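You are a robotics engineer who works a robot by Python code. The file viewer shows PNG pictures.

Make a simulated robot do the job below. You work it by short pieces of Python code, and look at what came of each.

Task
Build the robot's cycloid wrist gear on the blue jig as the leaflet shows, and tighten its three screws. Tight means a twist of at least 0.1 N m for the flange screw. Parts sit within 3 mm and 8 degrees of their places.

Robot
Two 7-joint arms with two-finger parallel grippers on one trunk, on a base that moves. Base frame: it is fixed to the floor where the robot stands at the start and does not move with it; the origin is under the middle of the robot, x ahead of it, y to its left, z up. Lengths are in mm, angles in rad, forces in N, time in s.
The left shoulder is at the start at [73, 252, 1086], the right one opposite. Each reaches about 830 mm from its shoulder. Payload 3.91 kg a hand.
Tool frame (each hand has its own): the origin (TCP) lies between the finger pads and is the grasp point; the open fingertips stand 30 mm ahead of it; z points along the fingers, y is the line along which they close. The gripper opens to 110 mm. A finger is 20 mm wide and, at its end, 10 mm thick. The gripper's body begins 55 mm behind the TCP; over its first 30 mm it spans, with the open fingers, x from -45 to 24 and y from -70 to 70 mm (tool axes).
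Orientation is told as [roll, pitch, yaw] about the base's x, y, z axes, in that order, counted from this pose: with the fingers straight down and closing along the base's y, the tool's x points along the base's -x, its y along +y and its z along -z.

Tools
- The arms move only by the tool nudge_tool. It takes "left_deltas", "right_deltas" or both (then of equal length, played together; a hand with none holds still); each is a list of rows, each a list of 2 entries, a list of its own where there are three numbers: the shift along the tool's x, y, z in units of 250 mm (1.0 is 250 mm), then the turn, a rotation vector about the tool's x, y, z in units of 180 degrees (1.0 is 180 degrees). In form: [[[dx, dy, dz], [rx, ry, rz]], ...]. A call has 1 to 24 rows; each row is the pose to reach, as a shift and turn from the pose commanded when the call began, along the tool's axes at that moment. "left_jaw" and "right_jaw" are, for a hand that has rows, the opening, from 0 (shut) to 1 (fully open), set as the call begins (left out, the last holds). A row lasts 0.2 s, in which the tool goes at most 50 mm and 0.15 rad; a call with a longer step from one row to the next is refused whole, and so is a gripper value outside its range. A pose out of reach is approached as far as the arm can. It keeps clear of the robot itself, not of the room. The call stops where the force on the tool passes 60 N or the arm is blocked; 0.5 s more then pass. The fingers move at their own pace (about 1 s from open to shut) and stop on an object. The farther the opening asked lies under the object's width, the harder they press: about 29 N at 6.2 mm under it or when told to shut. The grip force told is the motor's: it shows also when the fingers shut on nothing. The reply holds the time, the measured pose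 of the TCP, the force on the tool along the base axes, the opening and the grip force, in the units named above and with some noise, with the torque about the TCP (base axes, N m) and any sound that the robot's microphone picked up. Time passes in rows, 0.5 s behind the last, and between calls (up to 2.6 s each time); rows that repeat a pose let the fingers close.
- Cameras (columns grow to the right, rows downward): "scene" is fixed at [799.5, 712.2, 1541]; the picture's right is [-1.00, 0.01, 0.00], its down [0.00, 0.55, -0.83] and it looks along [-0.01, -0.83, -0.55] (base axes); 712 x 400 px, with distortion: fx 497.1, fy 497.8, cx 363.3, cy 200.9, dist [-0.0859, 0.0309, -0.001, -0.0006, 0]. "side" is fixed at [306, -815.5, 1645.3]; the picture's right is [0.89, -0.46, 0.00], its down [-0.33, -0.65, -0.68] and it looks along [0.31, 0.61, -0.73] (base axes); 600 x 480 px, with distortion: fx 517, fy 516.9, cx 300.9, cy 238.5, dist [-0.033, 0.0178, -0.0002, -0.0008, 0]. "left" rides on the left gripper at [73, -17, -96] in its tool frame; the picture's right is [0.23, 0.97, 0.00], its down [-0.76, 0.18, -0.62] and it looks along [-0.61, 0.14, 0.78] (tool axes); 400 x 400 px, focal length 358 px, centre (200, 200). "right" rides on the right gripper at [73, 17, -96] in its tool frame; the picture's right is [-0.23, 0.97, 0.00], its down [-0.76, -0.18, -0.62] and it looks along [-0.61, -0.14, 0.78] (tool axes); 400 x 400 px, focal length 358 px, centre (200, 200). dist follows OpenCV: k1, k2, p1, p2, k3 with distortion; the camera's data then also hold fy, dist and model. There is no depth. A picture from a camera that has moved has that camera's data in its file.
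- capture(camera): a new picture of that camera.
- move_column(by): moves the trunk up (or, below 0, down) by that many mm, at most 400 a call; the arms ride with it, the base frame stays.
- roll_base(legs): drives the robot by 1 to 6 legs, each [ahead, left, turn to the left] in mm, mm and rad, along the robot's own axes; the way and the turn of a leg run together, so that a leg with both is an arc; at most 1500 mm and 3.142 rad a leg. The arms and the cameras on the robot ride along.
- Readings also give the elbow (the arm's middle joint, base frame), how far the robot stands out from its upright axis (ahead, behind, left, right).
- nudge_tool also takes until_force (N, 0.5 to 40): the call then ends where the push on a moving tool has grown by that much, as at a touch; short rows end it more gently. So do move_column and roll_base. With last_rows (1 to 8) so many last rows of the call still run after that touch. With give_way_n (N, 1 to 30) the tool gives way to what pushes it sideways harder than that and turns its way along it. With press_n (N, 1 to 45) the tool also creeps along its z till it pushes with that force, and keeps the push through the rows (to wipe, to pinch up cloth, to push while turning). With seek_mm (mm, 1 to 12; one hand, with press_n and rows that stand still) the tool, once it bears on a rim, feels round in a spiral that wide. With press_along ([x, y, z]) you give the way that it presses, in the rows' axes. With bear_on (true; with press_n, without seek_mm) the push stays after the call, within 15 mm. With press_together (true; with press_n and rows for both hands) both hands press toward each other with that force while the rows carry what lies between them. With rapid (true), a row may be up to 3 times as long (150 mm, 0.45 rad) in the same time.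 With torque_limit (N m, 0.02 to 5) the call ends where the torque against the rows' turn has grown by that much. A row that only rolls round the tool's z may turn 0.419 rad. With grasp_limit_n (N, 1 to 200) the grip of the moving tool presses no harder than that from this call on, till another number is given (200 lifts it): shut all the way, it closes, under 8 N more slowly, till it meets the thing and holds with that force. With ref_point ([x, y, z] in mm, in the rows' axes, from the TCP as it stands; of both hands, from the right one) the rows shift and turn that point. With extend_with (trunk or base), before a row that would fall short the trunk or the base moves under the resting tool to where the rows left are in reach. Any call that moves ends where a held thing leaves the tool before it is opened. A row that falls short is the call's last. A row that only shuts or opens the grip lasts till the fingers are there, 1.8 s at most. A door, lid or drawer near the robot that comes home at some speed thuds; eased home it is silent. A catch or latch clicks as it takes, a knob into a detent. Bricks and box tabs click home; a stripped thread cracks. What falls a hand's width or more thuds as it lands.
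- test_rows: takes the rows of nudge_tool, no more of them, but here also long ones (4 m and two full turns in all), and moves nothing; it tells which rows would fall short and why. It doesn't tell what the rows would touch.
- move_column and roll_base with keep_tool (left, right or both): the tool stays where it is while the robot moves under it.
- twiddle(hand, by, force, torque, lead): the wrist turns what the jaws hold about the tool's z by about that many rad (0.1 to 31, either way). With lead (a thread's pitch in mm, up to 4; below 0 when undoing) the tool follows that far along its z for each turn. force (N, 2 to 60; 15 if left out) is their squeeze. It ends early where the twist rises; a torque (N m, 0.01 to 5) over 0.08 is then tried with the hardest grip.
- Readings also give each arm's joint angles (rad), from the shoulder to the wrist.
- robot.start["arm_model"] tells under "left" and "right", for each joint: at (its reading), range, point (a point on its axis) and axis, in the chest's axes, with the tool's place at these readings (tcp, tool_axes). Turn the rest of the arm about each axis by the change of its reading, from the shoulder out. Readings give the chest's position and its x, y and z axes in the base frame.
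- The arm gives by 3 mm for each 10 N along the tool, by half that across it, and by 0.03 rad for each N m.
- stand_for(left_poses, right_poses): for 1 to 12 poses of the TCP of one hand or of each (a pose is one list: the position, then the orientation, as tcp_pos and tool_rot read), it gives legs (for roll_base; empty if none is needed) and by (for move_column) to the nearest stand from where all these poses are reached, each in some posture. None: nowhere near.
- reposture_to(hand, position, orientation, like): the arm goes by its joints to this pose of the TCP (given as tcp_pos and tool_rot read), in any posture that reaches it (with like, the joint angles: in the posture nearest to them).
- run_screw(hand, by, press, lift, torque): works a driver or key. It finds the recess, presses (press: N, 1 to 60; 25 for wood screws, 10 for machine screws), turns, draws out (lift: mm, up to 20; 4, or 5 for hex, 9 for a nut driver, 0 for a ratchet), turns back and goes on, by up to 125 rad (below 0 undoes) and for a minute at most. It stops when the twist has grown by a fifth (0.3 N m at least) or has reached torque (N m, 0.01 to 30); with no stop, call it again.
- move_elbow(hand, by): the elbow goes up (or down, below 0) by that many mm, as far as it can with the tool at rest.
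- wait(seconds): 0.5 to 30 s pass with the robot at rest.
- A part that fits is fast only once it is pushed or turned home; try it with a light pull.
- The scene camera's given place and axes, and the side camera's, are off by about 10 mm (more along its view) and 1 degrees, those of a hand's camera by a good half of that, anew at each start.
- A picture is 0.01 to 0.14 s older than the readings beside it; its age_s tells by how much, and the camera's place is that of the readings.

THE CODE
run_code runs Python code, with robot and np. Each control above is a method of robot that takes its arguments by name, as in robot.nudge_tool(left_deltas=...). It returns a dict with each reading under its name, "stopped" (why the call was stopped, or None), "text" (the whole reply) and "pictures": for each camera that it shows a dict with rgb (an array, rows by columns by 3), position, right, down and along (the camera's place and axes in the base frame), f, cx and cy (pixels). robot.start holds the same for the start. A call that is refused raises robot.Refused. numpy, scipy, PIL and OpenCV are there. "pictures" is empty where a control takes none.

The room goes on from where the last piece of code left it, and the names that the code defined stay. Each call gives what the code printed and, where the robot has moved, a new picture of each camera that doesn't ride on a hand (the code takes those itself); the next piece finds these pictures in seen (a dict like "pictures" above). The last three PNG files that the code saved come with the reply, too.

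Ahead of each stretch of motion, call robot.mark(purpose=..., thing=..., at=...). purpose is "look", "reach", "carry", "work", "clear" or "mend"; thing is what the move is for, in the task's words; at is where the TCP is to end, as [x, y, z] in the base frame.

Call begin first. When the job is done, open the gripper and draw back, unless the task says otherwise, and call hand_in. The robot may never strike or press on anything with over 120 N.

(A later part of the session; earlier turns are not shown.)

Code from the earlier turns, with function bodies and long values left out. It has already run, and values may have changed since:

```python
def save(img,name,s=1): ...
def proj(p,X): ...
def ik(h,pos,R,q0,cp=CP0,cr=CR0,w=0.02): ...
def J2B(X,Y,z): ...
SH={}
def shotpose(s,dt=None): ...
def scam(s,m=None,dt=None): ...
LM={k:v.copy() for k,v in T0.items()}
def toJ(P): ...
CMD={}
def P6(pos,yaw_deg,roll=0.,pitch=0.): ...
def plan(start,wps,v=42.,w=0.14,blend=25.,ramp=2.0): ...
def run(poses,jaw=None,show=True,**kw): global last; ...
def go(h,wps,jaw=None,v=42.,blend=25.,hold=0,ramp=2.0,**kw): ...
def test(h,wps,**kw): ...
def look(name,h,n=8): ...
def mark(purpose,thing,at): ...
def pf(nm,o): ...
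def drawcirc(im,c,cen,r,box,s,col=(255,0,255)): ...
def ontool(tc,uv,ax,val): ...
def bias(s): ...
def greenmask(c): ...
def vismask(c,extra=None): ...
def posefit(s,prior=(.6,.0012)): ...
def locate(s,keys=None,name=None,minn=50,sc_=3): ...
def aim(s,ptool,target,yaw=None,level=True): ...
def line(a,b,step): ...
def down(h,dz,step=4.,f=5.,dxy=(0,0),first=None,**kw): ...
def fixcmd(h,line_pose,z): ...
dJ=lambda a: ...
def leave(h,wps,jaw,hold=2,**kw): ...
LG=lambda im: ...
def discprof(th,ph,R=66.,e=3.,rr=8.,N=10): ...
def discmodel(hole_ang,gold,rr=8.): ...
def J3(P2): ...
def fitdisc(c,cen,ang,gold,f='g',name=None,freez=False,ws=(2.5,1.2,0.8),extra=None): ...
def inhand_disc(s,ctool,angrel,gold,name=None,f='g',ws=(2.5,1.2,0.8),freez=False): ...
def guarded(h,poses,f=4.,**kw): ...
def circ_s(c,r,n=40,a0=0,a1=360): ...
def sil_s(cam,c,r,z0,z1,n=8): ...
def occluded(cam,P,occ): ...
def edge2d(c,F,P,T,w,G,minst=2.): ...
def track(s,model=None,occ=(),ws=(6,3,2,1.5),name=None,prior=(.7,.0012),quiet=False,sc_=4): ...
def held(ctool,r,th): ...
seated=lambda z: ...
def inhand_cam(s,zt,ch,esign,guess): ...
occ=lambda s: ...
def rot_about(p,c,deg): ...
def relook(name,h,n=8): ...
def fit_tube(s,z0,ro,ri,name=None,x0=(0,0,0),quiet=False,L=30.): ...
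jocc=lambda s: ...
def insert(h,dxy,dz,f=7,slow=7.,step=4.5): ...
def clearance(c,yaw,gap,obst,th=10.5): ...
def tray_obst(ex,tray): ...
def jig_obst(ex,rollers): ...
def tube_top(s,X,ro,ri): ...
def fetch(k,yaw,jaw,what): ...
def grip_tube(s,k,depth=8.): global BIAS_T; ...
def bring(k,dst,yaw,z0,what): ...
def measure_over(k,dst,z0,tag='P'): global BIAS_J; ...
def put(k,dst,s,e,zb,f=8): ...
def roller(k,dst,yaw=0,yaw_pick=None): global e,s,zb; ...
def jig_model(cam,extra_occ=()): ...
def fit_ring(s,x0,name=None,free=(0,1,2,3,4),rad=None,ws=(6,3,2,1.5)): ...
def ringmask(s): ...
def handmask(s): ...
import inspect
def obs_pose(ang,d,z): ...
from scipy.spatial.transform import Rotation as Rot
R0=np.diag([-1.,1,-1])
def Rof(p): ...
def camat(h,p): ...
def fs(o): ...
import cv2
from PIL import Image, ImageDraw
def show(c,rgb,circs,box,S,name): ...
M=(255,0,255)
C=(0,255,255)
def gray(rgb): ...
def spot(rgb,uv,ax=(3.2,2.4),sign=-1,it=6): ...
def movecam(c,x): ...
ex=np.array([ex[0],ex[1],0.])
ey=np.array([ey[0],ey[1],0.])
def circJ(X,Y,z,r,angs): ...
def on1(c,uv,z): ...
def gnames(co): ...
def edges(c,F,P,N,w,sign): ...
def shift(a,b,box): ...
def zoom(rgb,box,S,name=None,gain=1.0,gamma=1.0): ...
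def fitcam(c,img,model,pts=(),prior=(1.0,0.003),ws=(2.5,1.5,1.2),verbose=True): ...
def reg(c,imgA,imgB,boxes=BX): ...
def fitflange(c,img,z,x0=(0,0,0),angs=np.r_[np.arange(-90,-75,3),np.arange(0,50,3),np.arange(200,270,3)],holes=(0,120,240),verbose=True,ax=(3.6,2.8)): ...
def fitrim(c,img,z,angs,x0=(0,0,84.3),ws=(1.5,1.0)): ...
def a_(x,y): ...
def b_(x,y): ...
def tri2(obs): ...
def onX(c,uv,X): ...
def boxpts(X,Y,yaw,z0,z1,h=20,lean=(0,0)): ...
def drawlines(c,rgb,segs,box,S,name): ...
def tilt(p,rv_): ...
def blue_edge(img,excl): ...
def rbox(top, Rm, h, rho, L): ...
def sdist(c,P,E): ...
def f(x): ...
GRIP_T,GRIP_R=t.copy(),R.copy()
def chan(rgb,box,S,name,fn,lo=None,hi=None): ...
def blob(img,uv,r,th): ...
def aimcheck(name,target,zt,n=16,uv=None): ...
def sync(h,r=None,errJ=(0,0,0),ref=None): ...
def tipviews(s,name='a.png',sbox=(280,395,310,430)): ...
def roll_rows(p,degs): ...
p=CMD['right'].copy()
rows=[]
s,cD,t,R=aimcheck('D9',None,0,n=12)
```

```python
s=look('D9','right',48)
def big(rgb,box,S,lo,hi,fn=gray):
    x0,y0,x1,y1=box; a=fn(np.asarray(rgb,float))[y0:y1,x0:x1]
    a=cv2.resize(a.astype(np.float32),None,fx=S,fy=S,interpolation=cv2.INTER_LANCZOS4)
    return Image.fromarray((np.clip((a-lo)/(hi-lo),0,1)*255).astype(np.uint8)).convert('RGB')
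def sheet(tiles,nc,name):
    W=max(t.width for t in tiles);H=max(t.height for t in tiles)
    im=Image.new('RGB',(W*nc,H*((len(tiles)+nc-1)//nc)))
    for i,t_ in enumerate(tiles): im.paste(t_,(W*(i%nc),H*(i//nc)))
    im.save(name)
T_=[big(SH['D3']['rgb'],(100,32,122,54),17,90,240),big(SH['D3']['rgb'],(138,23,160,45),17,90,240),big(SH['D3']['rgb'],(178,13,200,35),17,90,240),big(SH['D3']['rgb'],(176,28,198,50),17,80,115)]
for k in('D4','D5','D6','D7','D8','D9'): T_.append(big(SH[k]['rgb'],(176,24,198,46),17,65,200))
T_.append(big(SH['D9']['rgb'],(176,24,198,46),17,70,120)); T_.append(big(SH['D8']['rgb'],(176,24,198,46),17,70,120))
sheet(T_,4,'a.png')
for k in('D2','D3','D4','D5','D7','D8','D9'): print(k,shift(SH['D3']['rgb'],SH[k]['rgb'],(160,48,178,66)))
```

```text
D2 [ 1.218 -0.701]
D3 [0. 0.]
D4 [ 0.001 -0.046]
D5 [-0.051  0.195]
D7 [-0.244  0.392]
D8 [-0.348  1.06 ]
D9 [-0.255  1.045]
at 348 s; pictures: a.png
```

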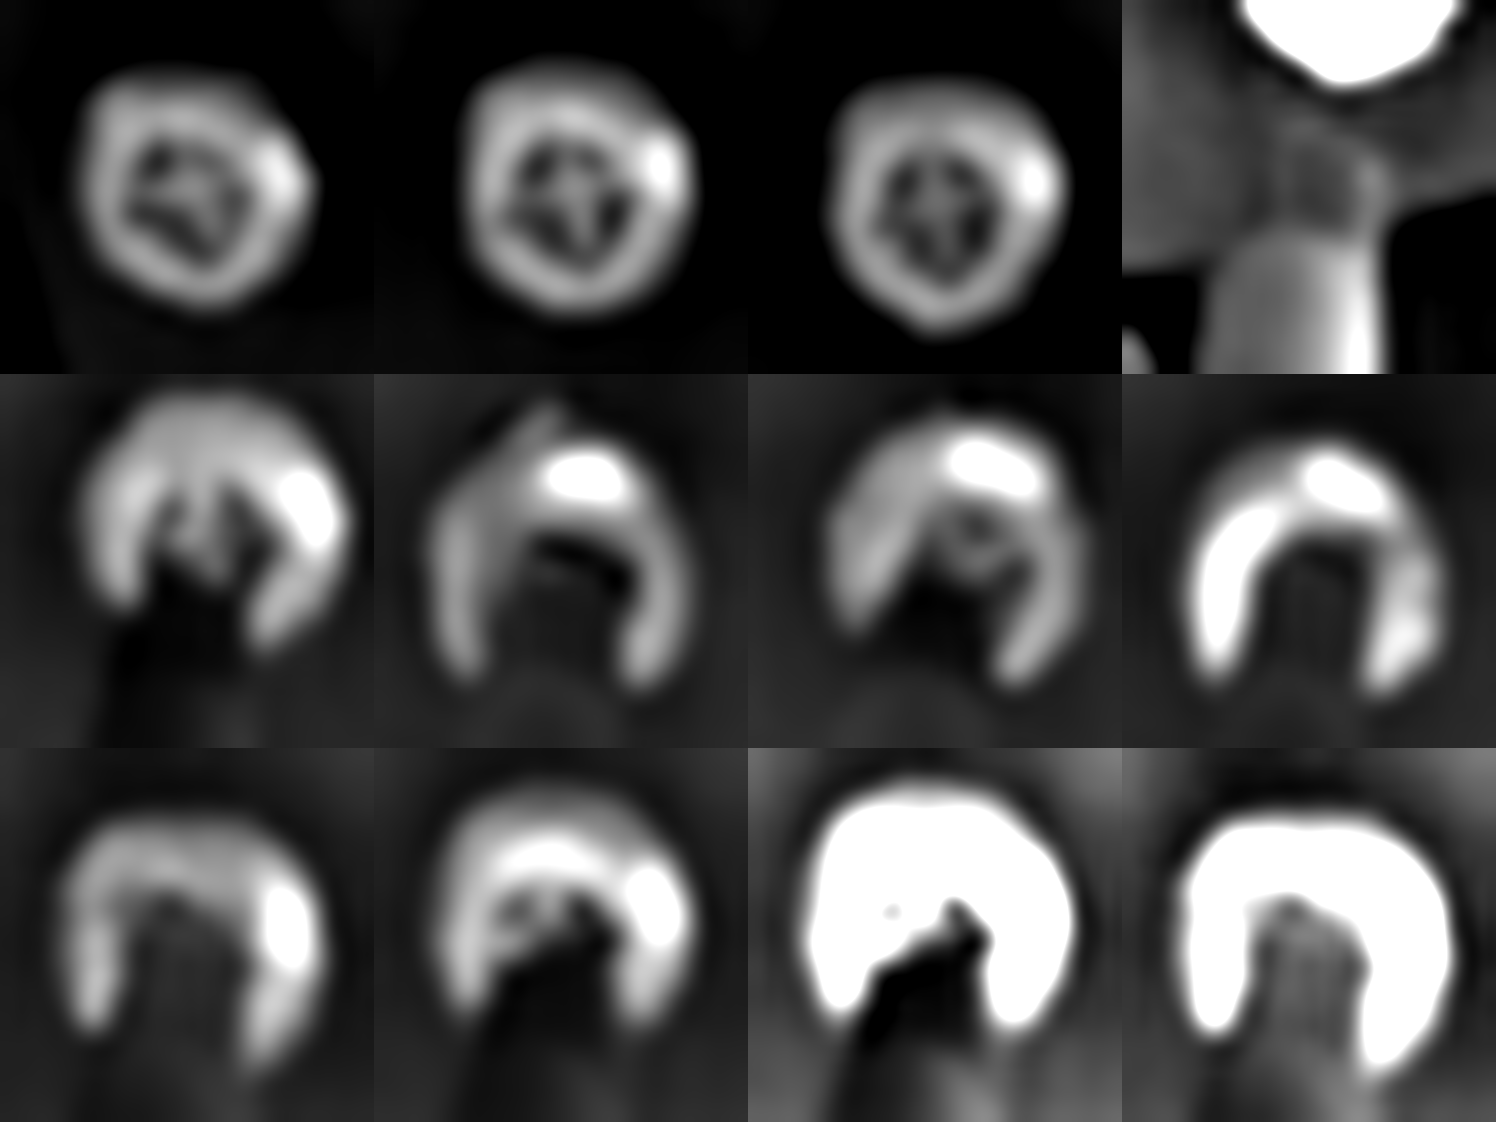

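```python
p=CMD['right'].copy(); p[:3]-=0.6*ey
r=run({'right':np.repeat(p[None],10,0)},None,press_n=12)
print(r['text'][-500:])
s,cD,t,R=aimcheck('D10',None,0,n=4)
A=zoom(s['rgb'],(168,10,208,62),14,'a.png',gain=1.2,gamma=.9)
print(shift(SH['D3']['rgb'],s['rgb'],(160,48,178,66)))
```

```text
t=349.7 n=10 stopped=None ['left_mean force: [-0.11, 0.1, 0.06]', 'right_mean force: [-0.41, 0.12, 6.96]', "right joints allow a turn about the tool's z of: [2.094, -3.84]"]
  right J [ 374.8    9.4 1058.9] yaw -180.4 err [ -0.1  -0.6 -10.7] [ 4.  0. -1.] F [0.3, 0.2, 8.7] T [-0.01, 0.0, 0.04] gap 41.8 gf 28.6
0.01, 0.0, 0.04]
right_finger_gap: 41.8
right_gripper_force: 28.6
right_joint angles: [2.271, 1.269, -1.773, 2.107, -1.431, 1.627, 0.838]
right_elbow: [152.5, -560.6, 1229.5]
right joints allow a turn about the tool's z of: [2.094, -3.84]
trunk travel left (down, up): [-449.0, 65.0]
robot x, y, heading: [316.5, -0.8, -0.579]
stands out: [690.0, 280.0, 408.0, 631.0]
chest position: [340.7, -13.6, 1197.6]
chest axes: [[0.7815, -0.5141, -0.3535], [0.5495, 0.8355, -0.0003], [0.2956, -0.194, 0.9354]]
tcp [ 375.037    7.985 1058.381] tip [376.996   7.877 882.39 ] z axis [0.008 0.003]
[-0.288  1.051]
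at 350 s; pictures: scene, side, a.png
```

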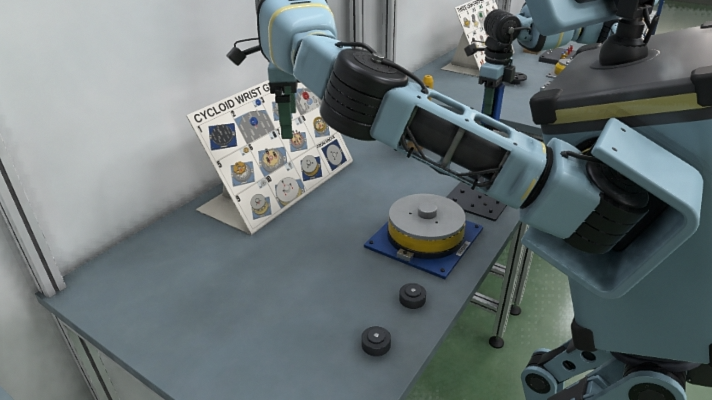

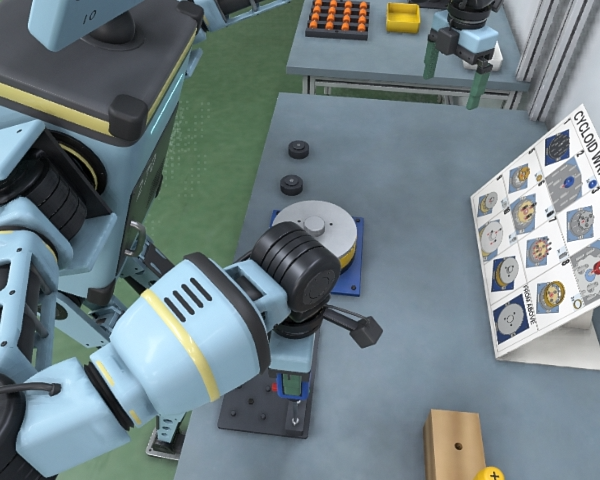

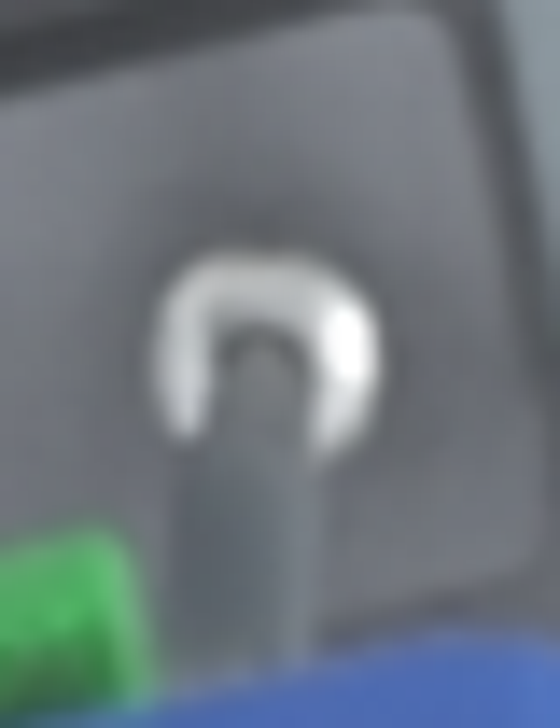

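```python
fr=[]
for i in range(8):
    l=robot.capture(camera='right'); fr.append(np.asarray(l['pictures']['right']['rgb'],float))
print(l['text'], l['taken'])
sheet([big(f_,(174,22,200,60),13,60,200) for f_ in fr],4,'a.png')
r=robot.wait(seconds=0.5); last=r; print(r['text'])
```

```text
taken 
time_s: 355.6
left_tcp_pos: [938.1, -182.5, 1168.3]
left_tool_rot: [0.003, -0.001, -3.081]
left_force: [0.1, 0.0, 0.7]
left_mean force: [-0.26, 0.06, 0.01]
left_wrist_torque: [0.03, -0.01, -0.01]
left_finger_gap: 109.3
left_gripper_force: 0.0
left_joint angles: [2.3, 0.337, -1.756, 0.937, -1.253, 1.724, 1.236]
left_elbow: [797.4, 86.0, 1303.1]
right_tcp_pos: [455.2, -515.6, 1059.0]
right_tool_rot: [0.01, 0.003, 2.552]
right_force: [-0.3, 0.0, 9.9]
right_mean force: [-0.78, 0.2, 8.58]
right_wrist_torque: [-0.02, 0.15, 0.05]
right_finger_gap: 41.8
right_gripper_force: 28.7
right_joint angles: [2.271, 1.269, -1.773, 2.107, -1.431, 1.627, 0.84]
right_elbow: [152.5, -560.6, 1229.5]
trunk travel left (down, up): [-449.0, 65.0]
robot x, y, heading: [316.5, -0.8, -0.579]
stands out: [690.0, 280.0, 408.0, 631.0]
chest position: [340.7, -13.7, 1197.6]
chest axes: [[0.7815, -0.5141, -0.3536], [0.5495, 0.8355, -0.0003], [0.2956, -0.194, 0.9354]]
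at 356 s; pictures: scene, side, a.png
```

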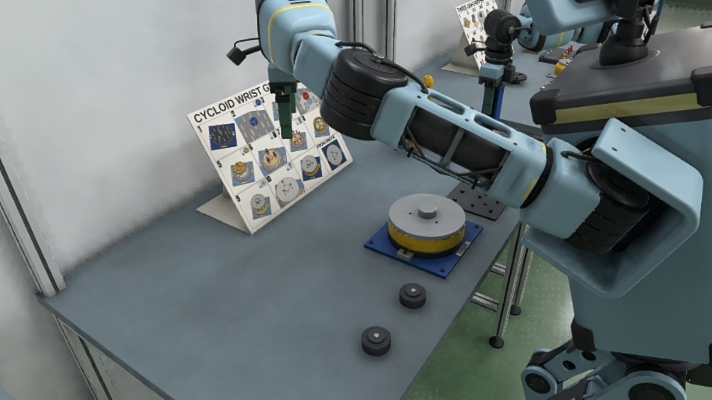

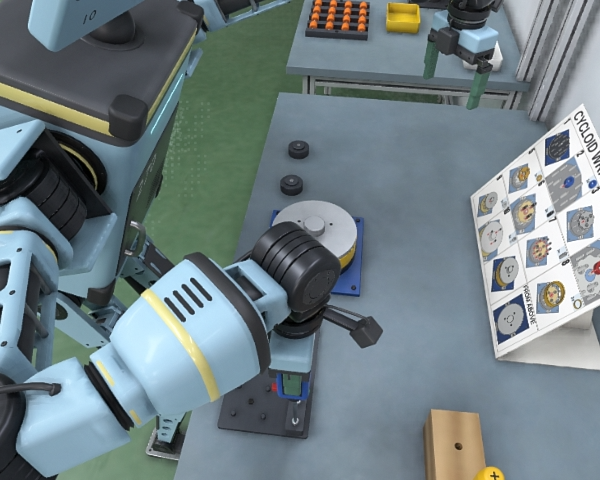

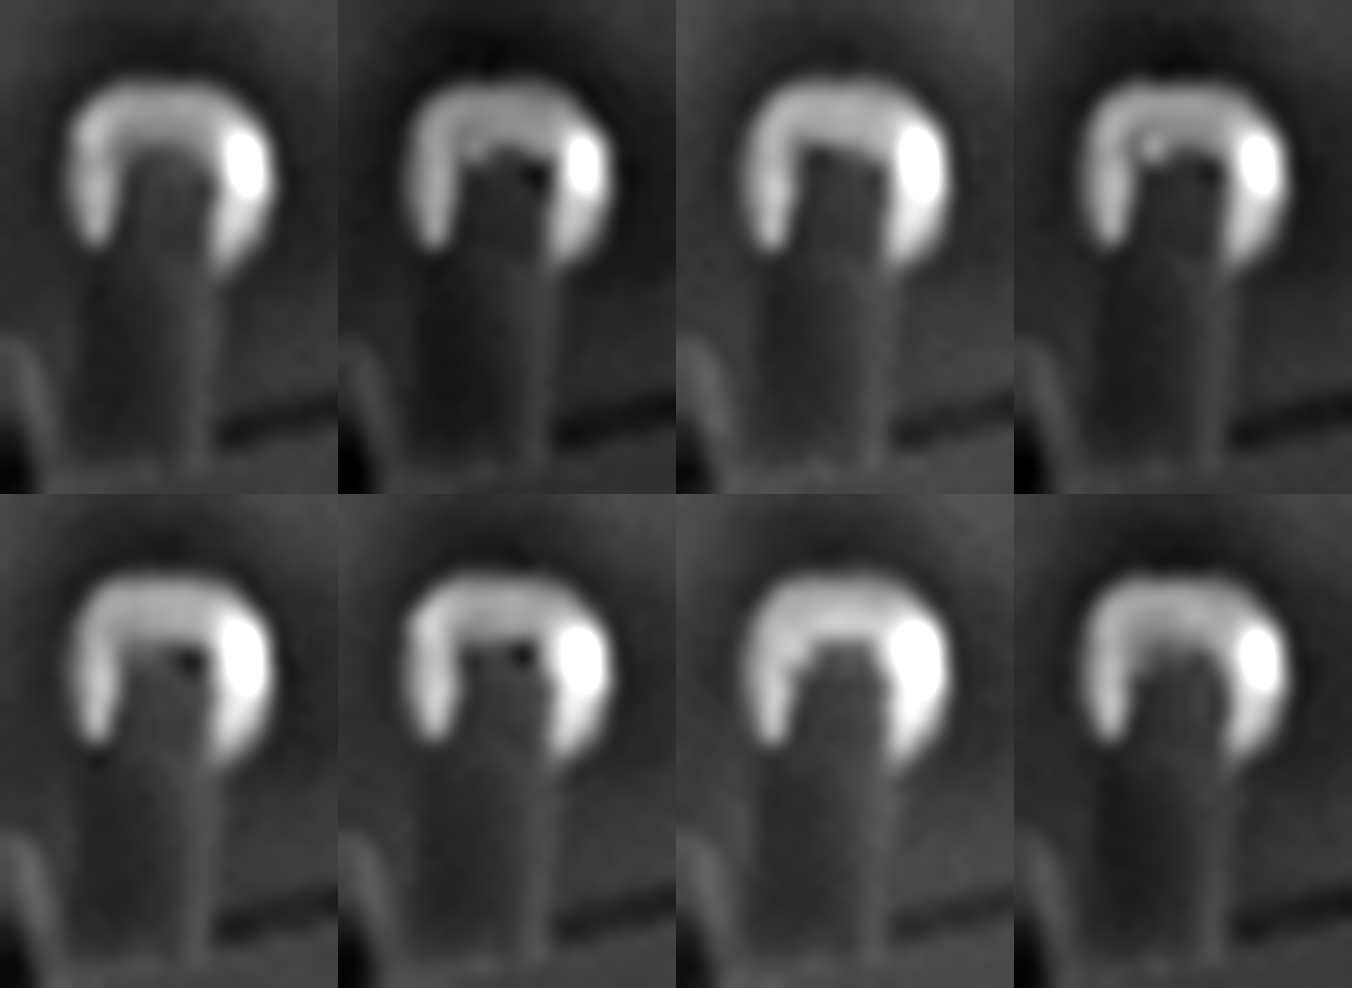

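```python
sync('right'); CMD['right'][2]-=3.0
p=CMD['right'].copy(); rows=[]
for dz in(2,3.5,5,7.5,10.5,13.5):
    q=p.copy(); q[2]+=dz; rows.append(q)
r=run({'right':np.array(rows)})
s,cD,t,R=aimcheck('D11',None,0,n=12); SD=tipviews(s)
```

```text
t=360.2 n=6 stopped=None ["right joints allow a turn about the tool's z of: [2.094, -3.84]"]
  right J [ 375.1    9.  1067.6] yaw -180.5 err [-0.5  0.  -1.9] [ 0. -2. -2.] F [-0.1, 0.4, -2.3] T [0.0, -0.01, -0.01] gap 41.8 gf 28.6
tcp [ 375.519    8.193 1067.45 ] tip [377.569   7.729 891.46 ] z axis [0.008 0.001]
at 360 s; pictures: scene, side, a.png
```

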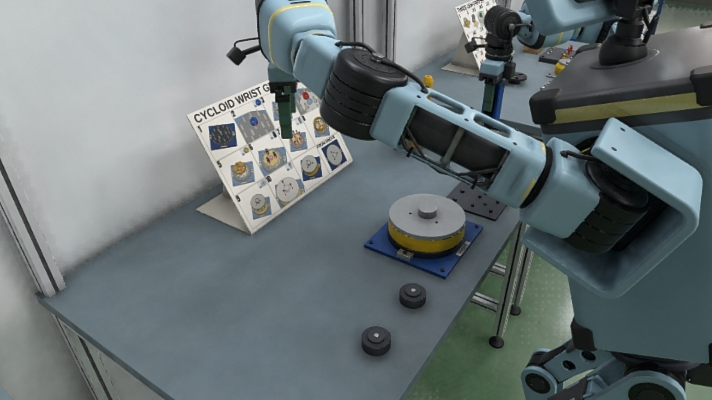

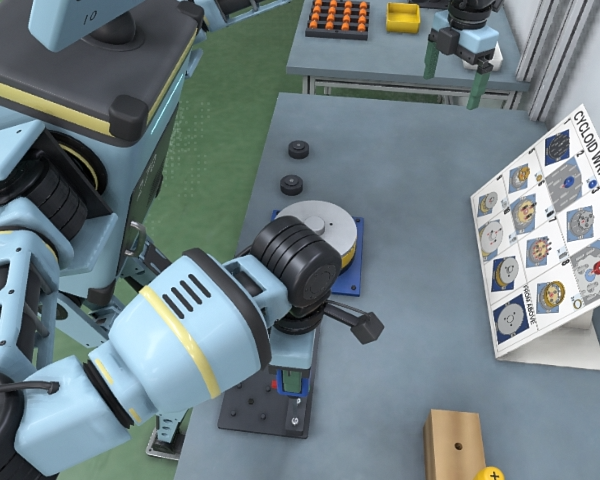

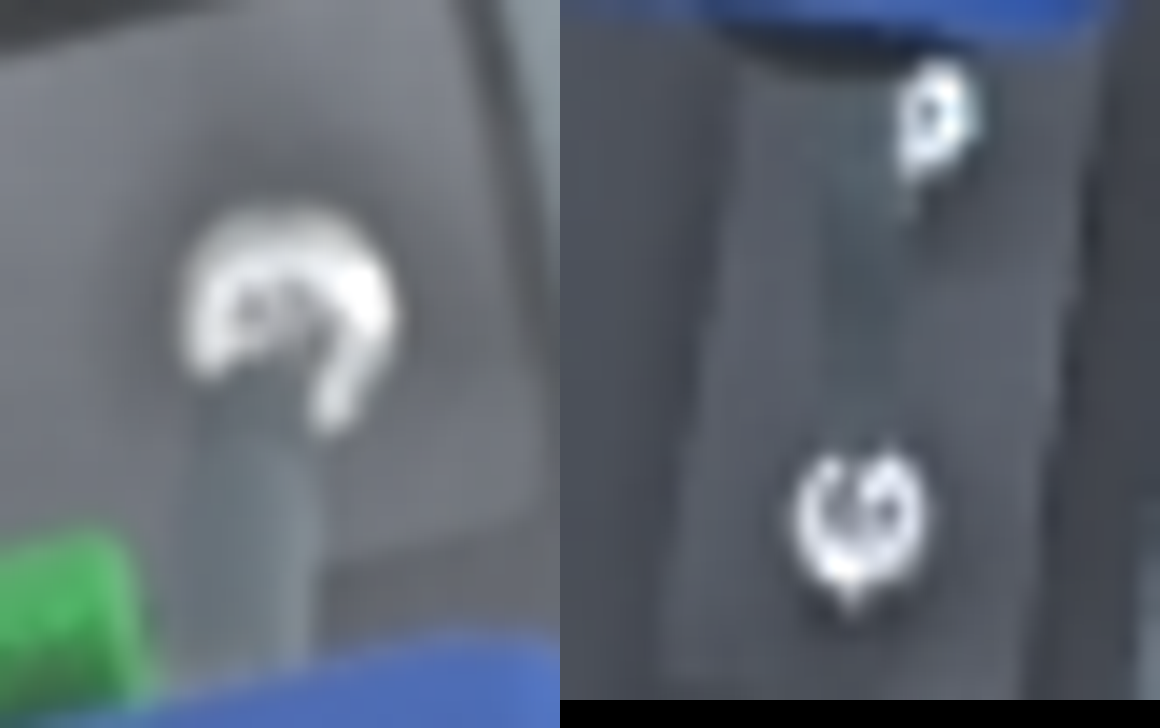

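```python
ASIDE=P6(J2B(540,20,1110),-180)
test('right',[ASIDE])
for X,yaw in((311,150),(343,90),(375,30),(375,90)):
    test('left',[P6(J2B(-20,120,1090),(217+yaw)/2),P6(J2B(X-60,20,1000),yaw),P6(J2B(X,9,904),yaw)])
for X,yaw in((311,150),(343,90),(375,30)):
    print(robot.stand_for(left_poses=[list(P6(J2B(X,9,904),yaw))])['text'])
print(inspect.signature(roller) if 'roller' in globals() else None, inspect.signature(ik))
```

```text
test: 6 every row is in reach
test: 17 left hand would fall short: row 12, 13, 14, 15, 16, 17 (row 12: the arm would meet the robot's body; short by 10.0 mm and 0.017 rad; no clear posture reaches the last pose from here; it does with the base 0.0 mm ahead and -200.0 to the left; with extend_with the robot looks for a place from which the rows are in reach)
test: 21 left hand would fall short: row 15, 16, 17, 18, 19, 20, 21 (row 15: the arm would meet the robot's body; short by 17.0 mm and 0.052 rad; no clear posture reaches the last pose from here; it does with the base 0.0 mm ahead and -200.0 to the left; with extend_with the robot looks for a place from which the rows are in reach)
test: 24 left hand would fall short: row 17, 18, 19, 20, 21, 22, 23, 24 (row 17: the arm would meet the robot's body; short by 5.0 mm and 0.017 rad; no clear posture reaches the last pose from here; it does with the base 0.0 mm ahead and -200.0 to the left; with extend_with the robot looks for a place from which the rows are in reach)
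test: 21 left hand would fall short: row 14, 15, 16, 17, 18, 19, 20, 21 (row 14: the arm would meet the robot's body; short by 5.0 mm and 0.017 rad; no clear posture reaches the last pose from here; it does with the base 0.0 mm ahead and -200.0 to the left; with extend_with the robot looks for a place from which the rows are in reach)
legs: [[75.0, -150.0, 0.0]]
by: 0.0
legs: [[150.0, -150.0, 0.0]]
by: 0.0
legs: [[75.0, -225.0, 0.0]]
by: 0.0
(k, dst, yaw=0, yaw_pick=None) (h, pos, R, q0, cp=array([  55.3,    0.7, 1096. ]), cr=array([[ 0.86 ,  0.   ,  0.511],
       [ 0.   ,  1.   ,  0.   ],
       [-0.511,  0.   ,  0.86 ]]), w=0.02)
at 360 s; pictures: scene, side
```

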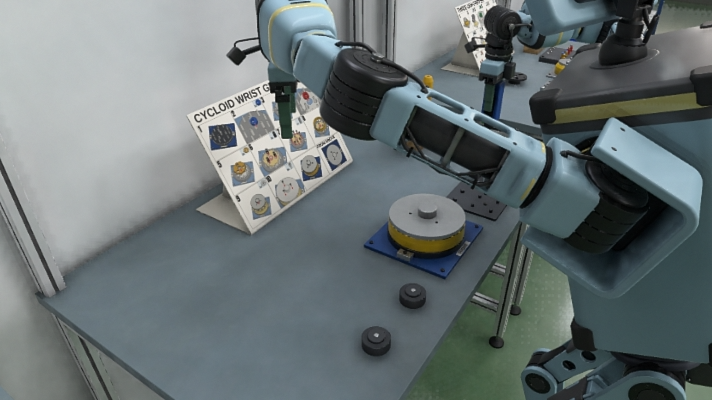

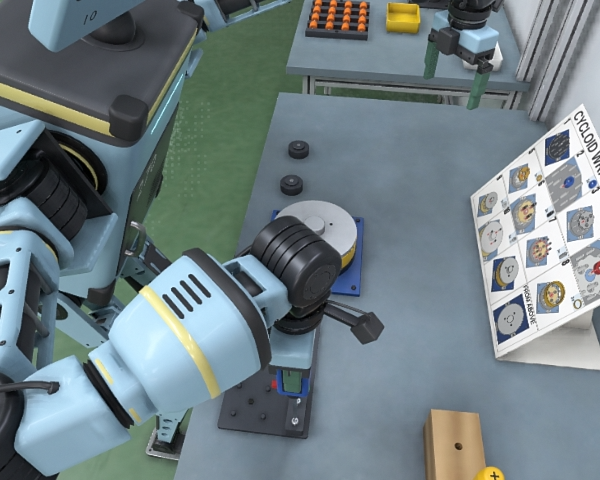

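```python
eul=Rot.from_matrix(GRIP_R@R0).as_euler('xyz'); eul[2]-=2*np.pi*(eul[2]>0); print(eul)
BACK=np.r_[J2B(401.3,246.9,1109),eul]
mark('carry','electric driver back to its block',J2B(401.3,247,1034))
a=CMD['right'].copy(); a[:3]=J2B(378,30,1105)
b=BACK.copy(); b[:3]=J2B(396,200,1122)
r=go('right',[a,b,BACK],v=38,blend=25)
s,cD,t,R=aimcheck('D12',None,0,n=12); SD=tipviews(s,sbox=(440,425,475,460))
print(toJ(GRIP_T+GRIP_R@np.array([0,0.3,112.])))
```

```text
[ 0.003  0.006 -3.693]
t=362.4 n=9 stopped=None ["right joints allow a turn about the tool's z of: [2.793, -3.142]"]
  right J [ 401.4  247.8 1106.2] yaw -178.4 err [ 0.7 -0.6 -2.8] [-3. -6. -4.] F [0.1, 0.5, -4.2] T [0.01, 0.01, -0.03] gap 41.8 gf 28.8
tcp [ 402.808  246.997 1106.035] tip [403.307 246.51  930.034] z axis [-0.001  0.001]
[403.013 246.861 920.607]
at 362 s; pictures: scene, side, a.png
```

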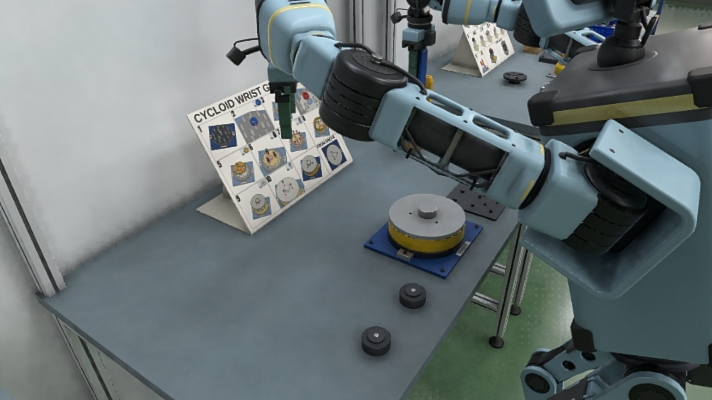

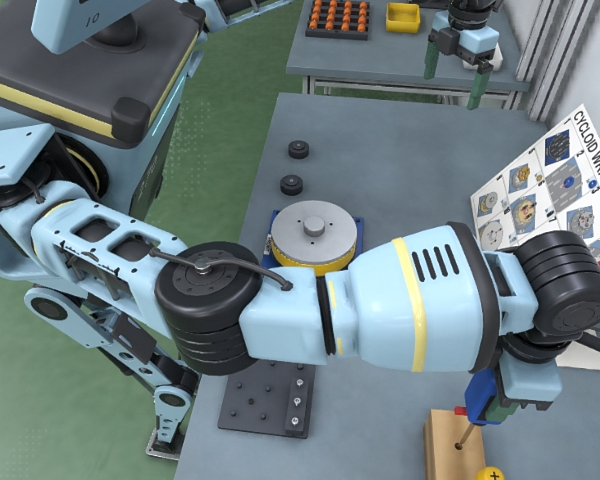

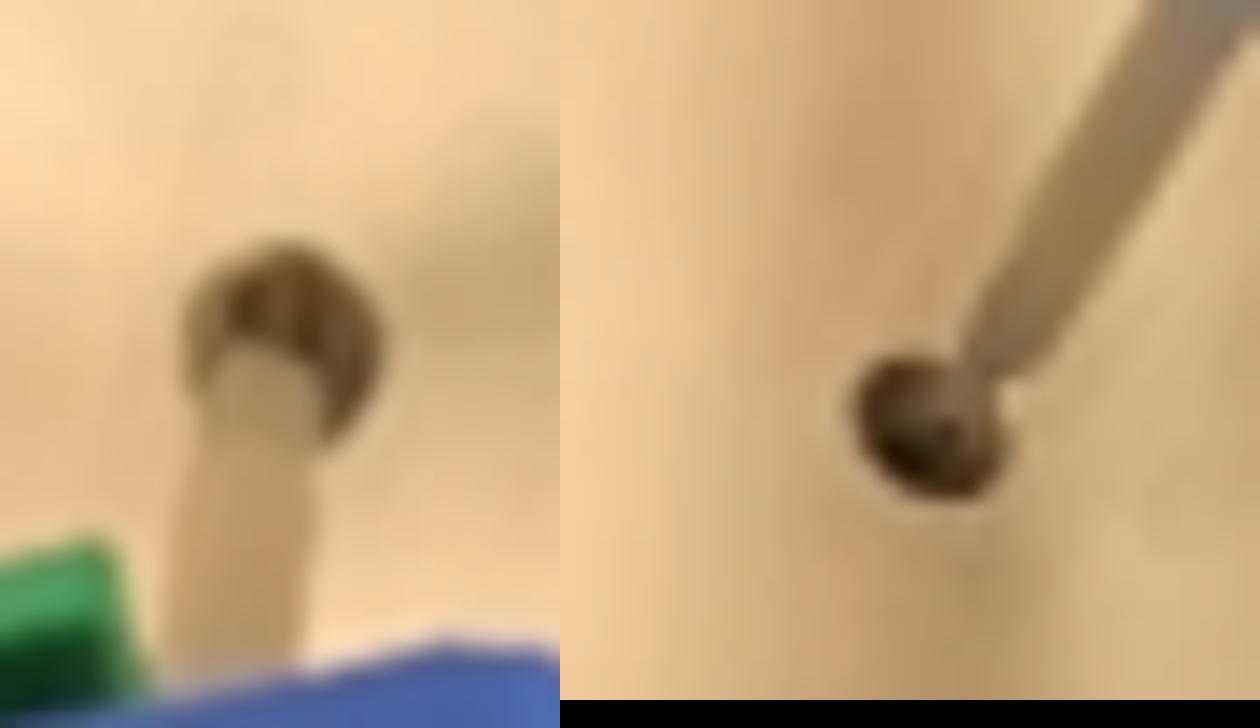

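```python
p=CMD['right'].copy(); rows=[]
for dz in(4,9,14,19,24,29,34,39,44,49,54,59,64,68,71,73.5,76,78):
    q=p.copy(); q[2]-=dz; q[:3]+=min(1,dz/9)*(0.0*ex-0.9*ey)+dz*0.003*ey; rows.append(q)
r=guarded('right',np.array(rows),f=5)
s,cD,t,R=aimcheck('D13',None,0,n=4); save(s['rgb'],'a.png',2)
```

```text
t=366.7 n=18 stopped=stopped in row 18 (right hand): the force on the tool changed by as much as was asked; the commanded pose now lies on the row's line, as far along as the tool got ["right joints allow a turn about the tool's z of: [2.793, -3.142]", "stopped in row 18 (right hand): the force on the tool changed by as much as was asked; the commanded pose now lies on the row's line, as far along as the tool got"]
  right J [ 401.8  247.  1032. ] yaw -178.6 err [ 0.4 -0.8  1. ] [-2. -6. -6.] F [-0.4, 0.6, -3.1] T [-0.05, 0.0, 0.04] gap 41.8 gf 28.9
tcp [ 402.102  245.321 1032.37 ] tip [402.734 244.877 856.37 ] z axis [0.    0.001]
at 367 s; pictures: scene, side, a.png
```

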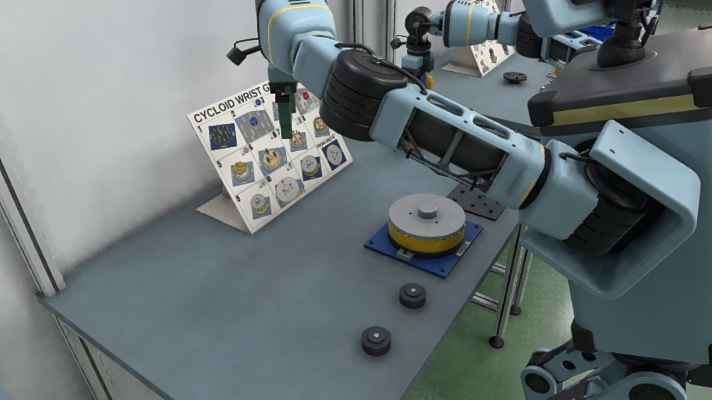

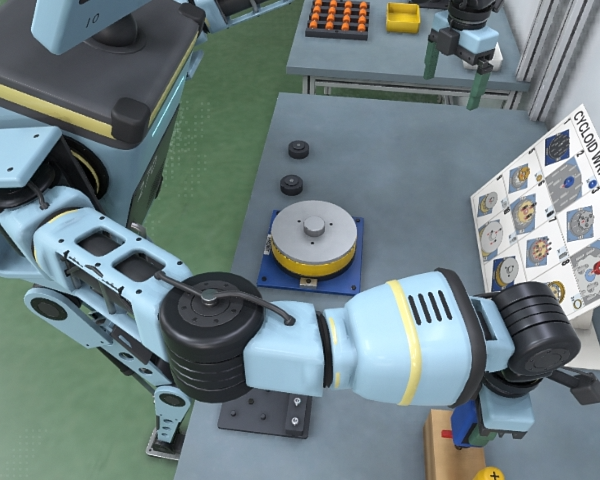

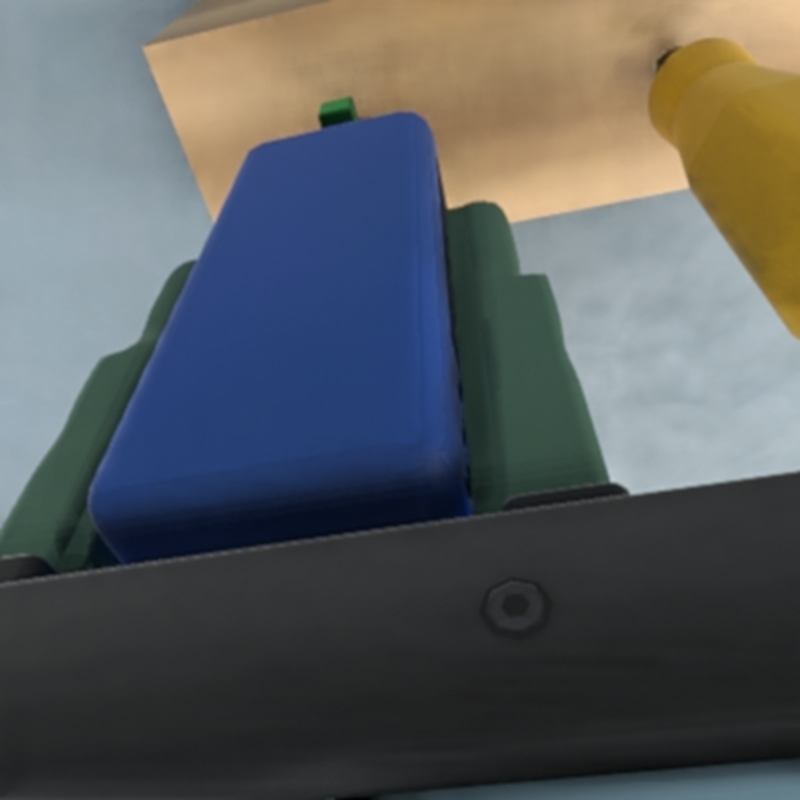

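```python
HS=P6(J2B(311.5,9,936),-90)
mark('reach','first flange screw',J2B(311.5,9,905))
a=CMD['right'].copy(); a[2]=1122
b=P6(J2B(385,175,1122),-160); c=P6(J2B(318,22,975),-93)
pp=plan(CMD['right'],[a,b,c,HS],v=42,blend=12,ramp=1.5)
for p in pp[:7]: print(np.round(toJ(p[:3]),1),round(np.degrees(p[5])+33.4,1))
print(len(pp)); test('right',[a,b,c,HS])
```

```text
[ 401.3  246.2 1052.3] -178.2
[ 401.3  246.2 1092.8] -178.2
[ 398.3  233.1 1122. ] -174.8
[ 391.4  202.8 1122. ] -167.1
[ 384.3  174.4 1119.4] -159.4
[ 376.6  155.9 1103.6] -151.6
[ 368.9  138.2 1086.6] -143.9
15
test: 15 every row is in reach
at 367 s; pictures: scene, side
```

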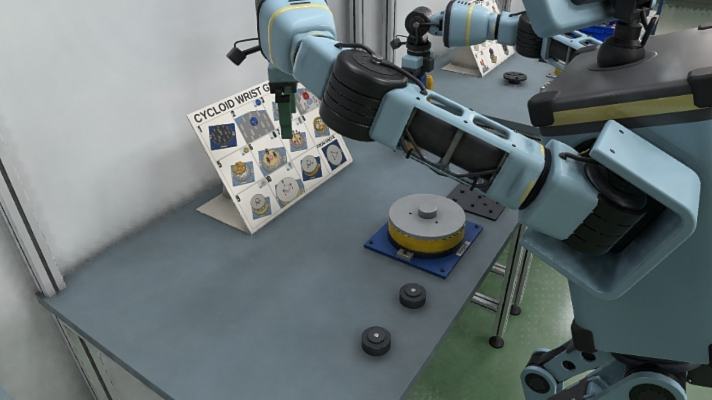

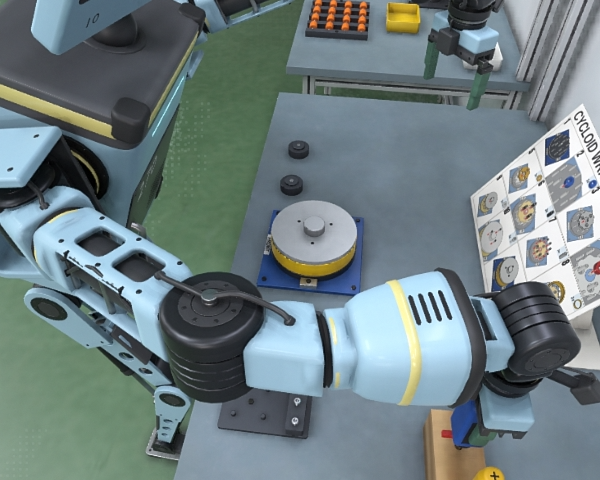

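```python
g=CMD['right'].copy()
r=run({'right':np.vstack([[g,g,g],pp])},{'right':58})
s=look('S0','right',12); save(s['rgb'],'a.png',2)
cD=scam(s); t,R=shotpose(s); imgD=np.asarray(s['rgb'],float); print('tcp',toJ(t))
for k in('s0','s1','s2'): print(k,proj(cD,LM[k]))
```

```text
t=371.1 n=18 stopped=None ["right joints allow a turn about the tool's z of: [3.491, -2.443]"]
  right J [312.1   8.  936.7] yaw -90.1 err [-1.2  0.1  0.7] [-5.  9. -1.] F [0.6, -0.8, 0.3] T [0.01, 0.01, -0.01] gap 57.9 gf 0.1
tcp [313.201   7.386 936.602]
s0 [[177.954 108.701]]
s1 [[194.673 168.939]]
s2 [[208.501 217.067]]
at 371 s; pictures: scene, side, a.png
```

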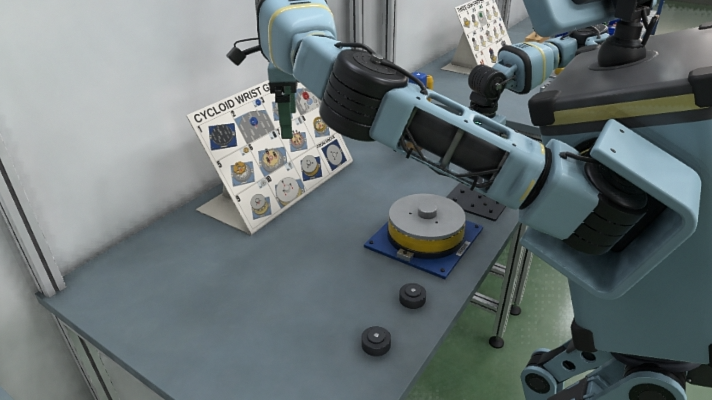

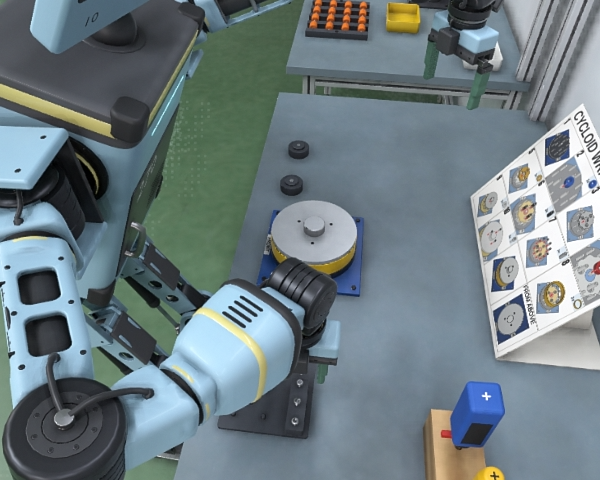

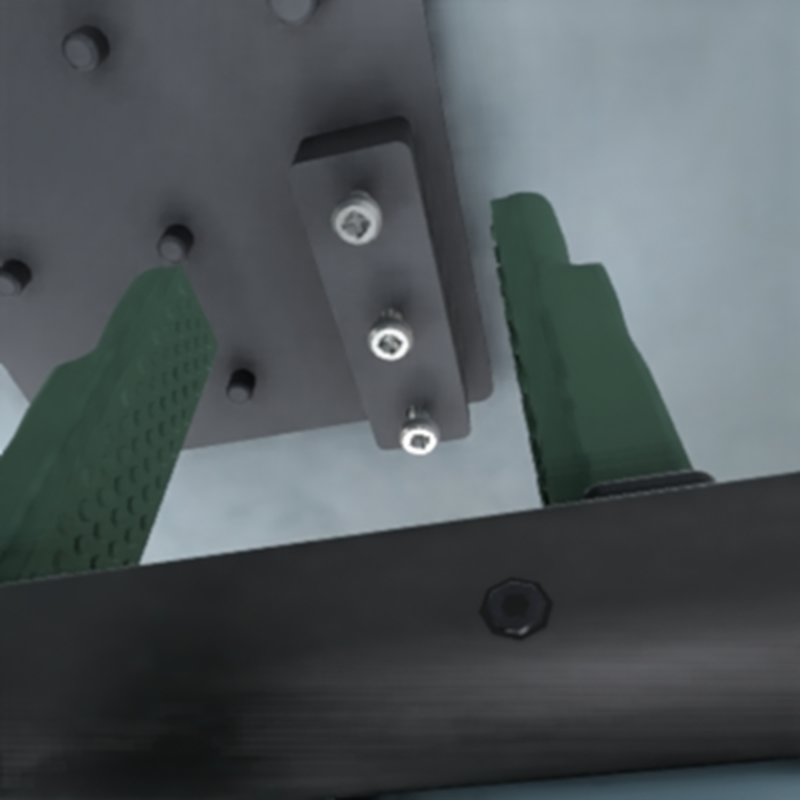

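```python
def headfit(s,k,z=883.8,name=None,r0=3.9):
    c=scam(s); img=np.asarray(s['rgb'],float); t,R=shotpose(s)
    x=np.r_[toJ(LM[k])[:2],0]
    u,_=blob(img,proj(c,LM[k])[0],16,150); x[:2]=toJ(on1(c,u,z-0.6))[:2]
    return x[:2],toJ(t)
s=SH['S0']
for k in('s0','s1','s2'): print(k,headfit(s,k))
c=scam(s); X,Y=headfit(s,'s0')[0]
tiles=[]
for k in('s0','s1','s2'):
    X,Y=headfit(s,k)[0]; u,v=proj(c,J2B(X,Y,883))[0].astype(int)
    circs=[(J2B(X,Y,883.8),3.9,M),(J2B(X,Y,882.8),5,C),(J2B(X,Y,879.8),5,C),(J2B(X,Y,871),2.5,(255,255,0))]
    tiles.append(show(c,np.clip(np.asarray(s['rgb'])*1.1,0,255),circs,(u-20,v-26,u+20,v+18),12,'a.png'))
sheet(tiles,3,'a.png')
```

```text
s0 (array([312.616,   8.645]), array([313.201,   7.386, 936.602]))
s1 (array([344.99 ,   8.288]), array([313.201,   7.386, 936.602]))
s2 (array([380.147,   8.547]), array([313.201,   7.386, 936.602]))
at 371 s; pictures: a.png
```

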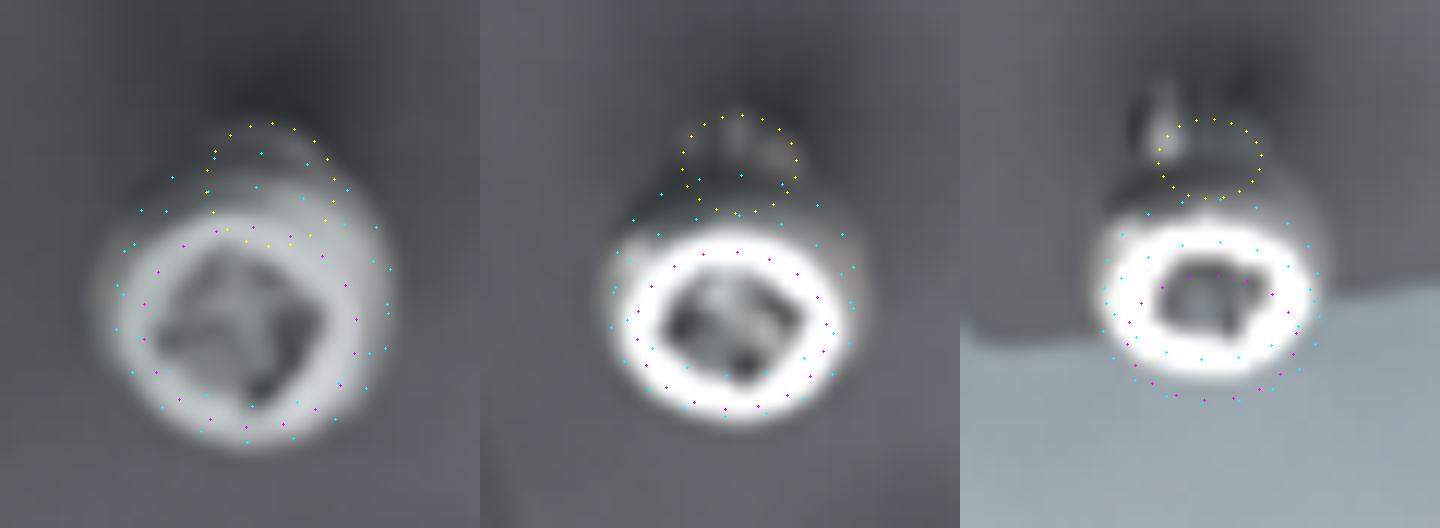

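```python
p=CMD['right'].copy(); p[:3]+=-0.6*ex+0.8*ey; p[2]-=31.5
r=go('right',[p],jaw=20,v=14)
s=look('S1','right',6); cD=scam(s); t,R=shotpose(s); print('tcp',toJ(t)); 
X,Y=headfit(s,'s0')[0]; print('head',X,Y, 'in tool',R.T@(np.array(J2B(X,Y,883.8))-t))
zoom(s['rgb'],(110,80,260,200),6,'a.png',gain=1.1)
```

```text
t=372.3 n=4 stopped=None ["right joints allow a turn about the tool's z of: [3.491, -2.443]"]
  right J [310.1   8.4 906.4] yaw -90.1 err [-0.7  1.4  1.9] [-5.  9. -1.] F [0.4, -0.2, -0.5] T [0.01, 0.0, -0.01] gap 19.8 gf 0.0
tcp [310.896   7.827 906.419]
head 313.2228158799244 8.251801574906766 in tool [-2.495  0.532 22.599]
at 372 s; pictures: scene, side, a.png
```

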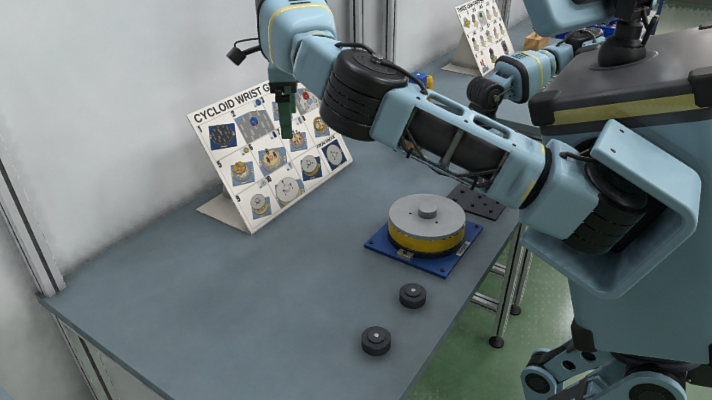

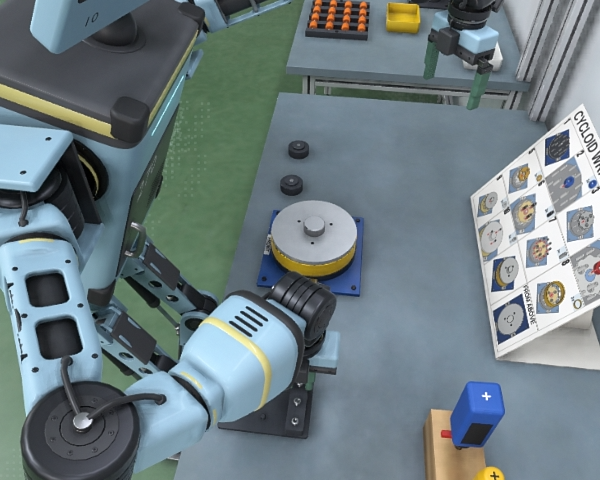

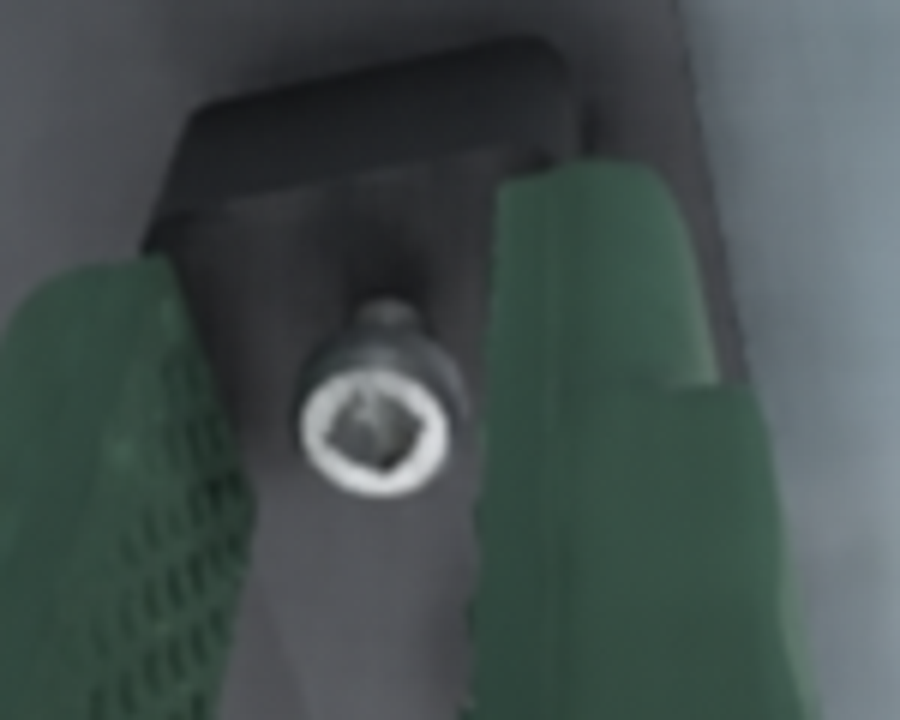

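```python
p=CMD['right'].copy(); p[:3]+=0.9*ex+0.3*ey; p[2]-=1.5
r=run({'right':np.array([p]*3)},{'right':0})
s=look('S2','right',8); cD=scam(s); t,R=shotpose(s); print('tcp',toJ(t))
zoom(s['rgb'],(110,80,260,200),6,'a.png',gain=1.3)
uA,_=blob(np.asarray(SH['S0']['rgb'],float),[177.5,110],13,150); 
X,e=tri2([(scam(SH['S0']),np.array([177.7,110.3])),(scam(SH['S1']),np.array([172.0,151.5]))]); print(toJ(X),e)
```

```text
t=372.9 n=3 stopped=None ['left_mean force: [0.07, 0.36, -0.45]', 'right_mean force: [-0.32, 0.49, 1.21]', "right joints allow a turn about the tool's z of: [3.491, -2.443]"]
  right J [311.    8.9 906.1] yaw -90.1 err [-0.6  1.3  3.1] [-2.  4. -1.] F [-0.8, -0.8, 0.6] T [0.05, 0.0, -0.06] gap 10.1 gf 29.2
tcp [311.952   8.16  905.263]
[310.741   8.83  886.162] [[-0.4, -0.06], [0.46, 0.07]]
at 373 s; pictures: scene, side, a.png
```

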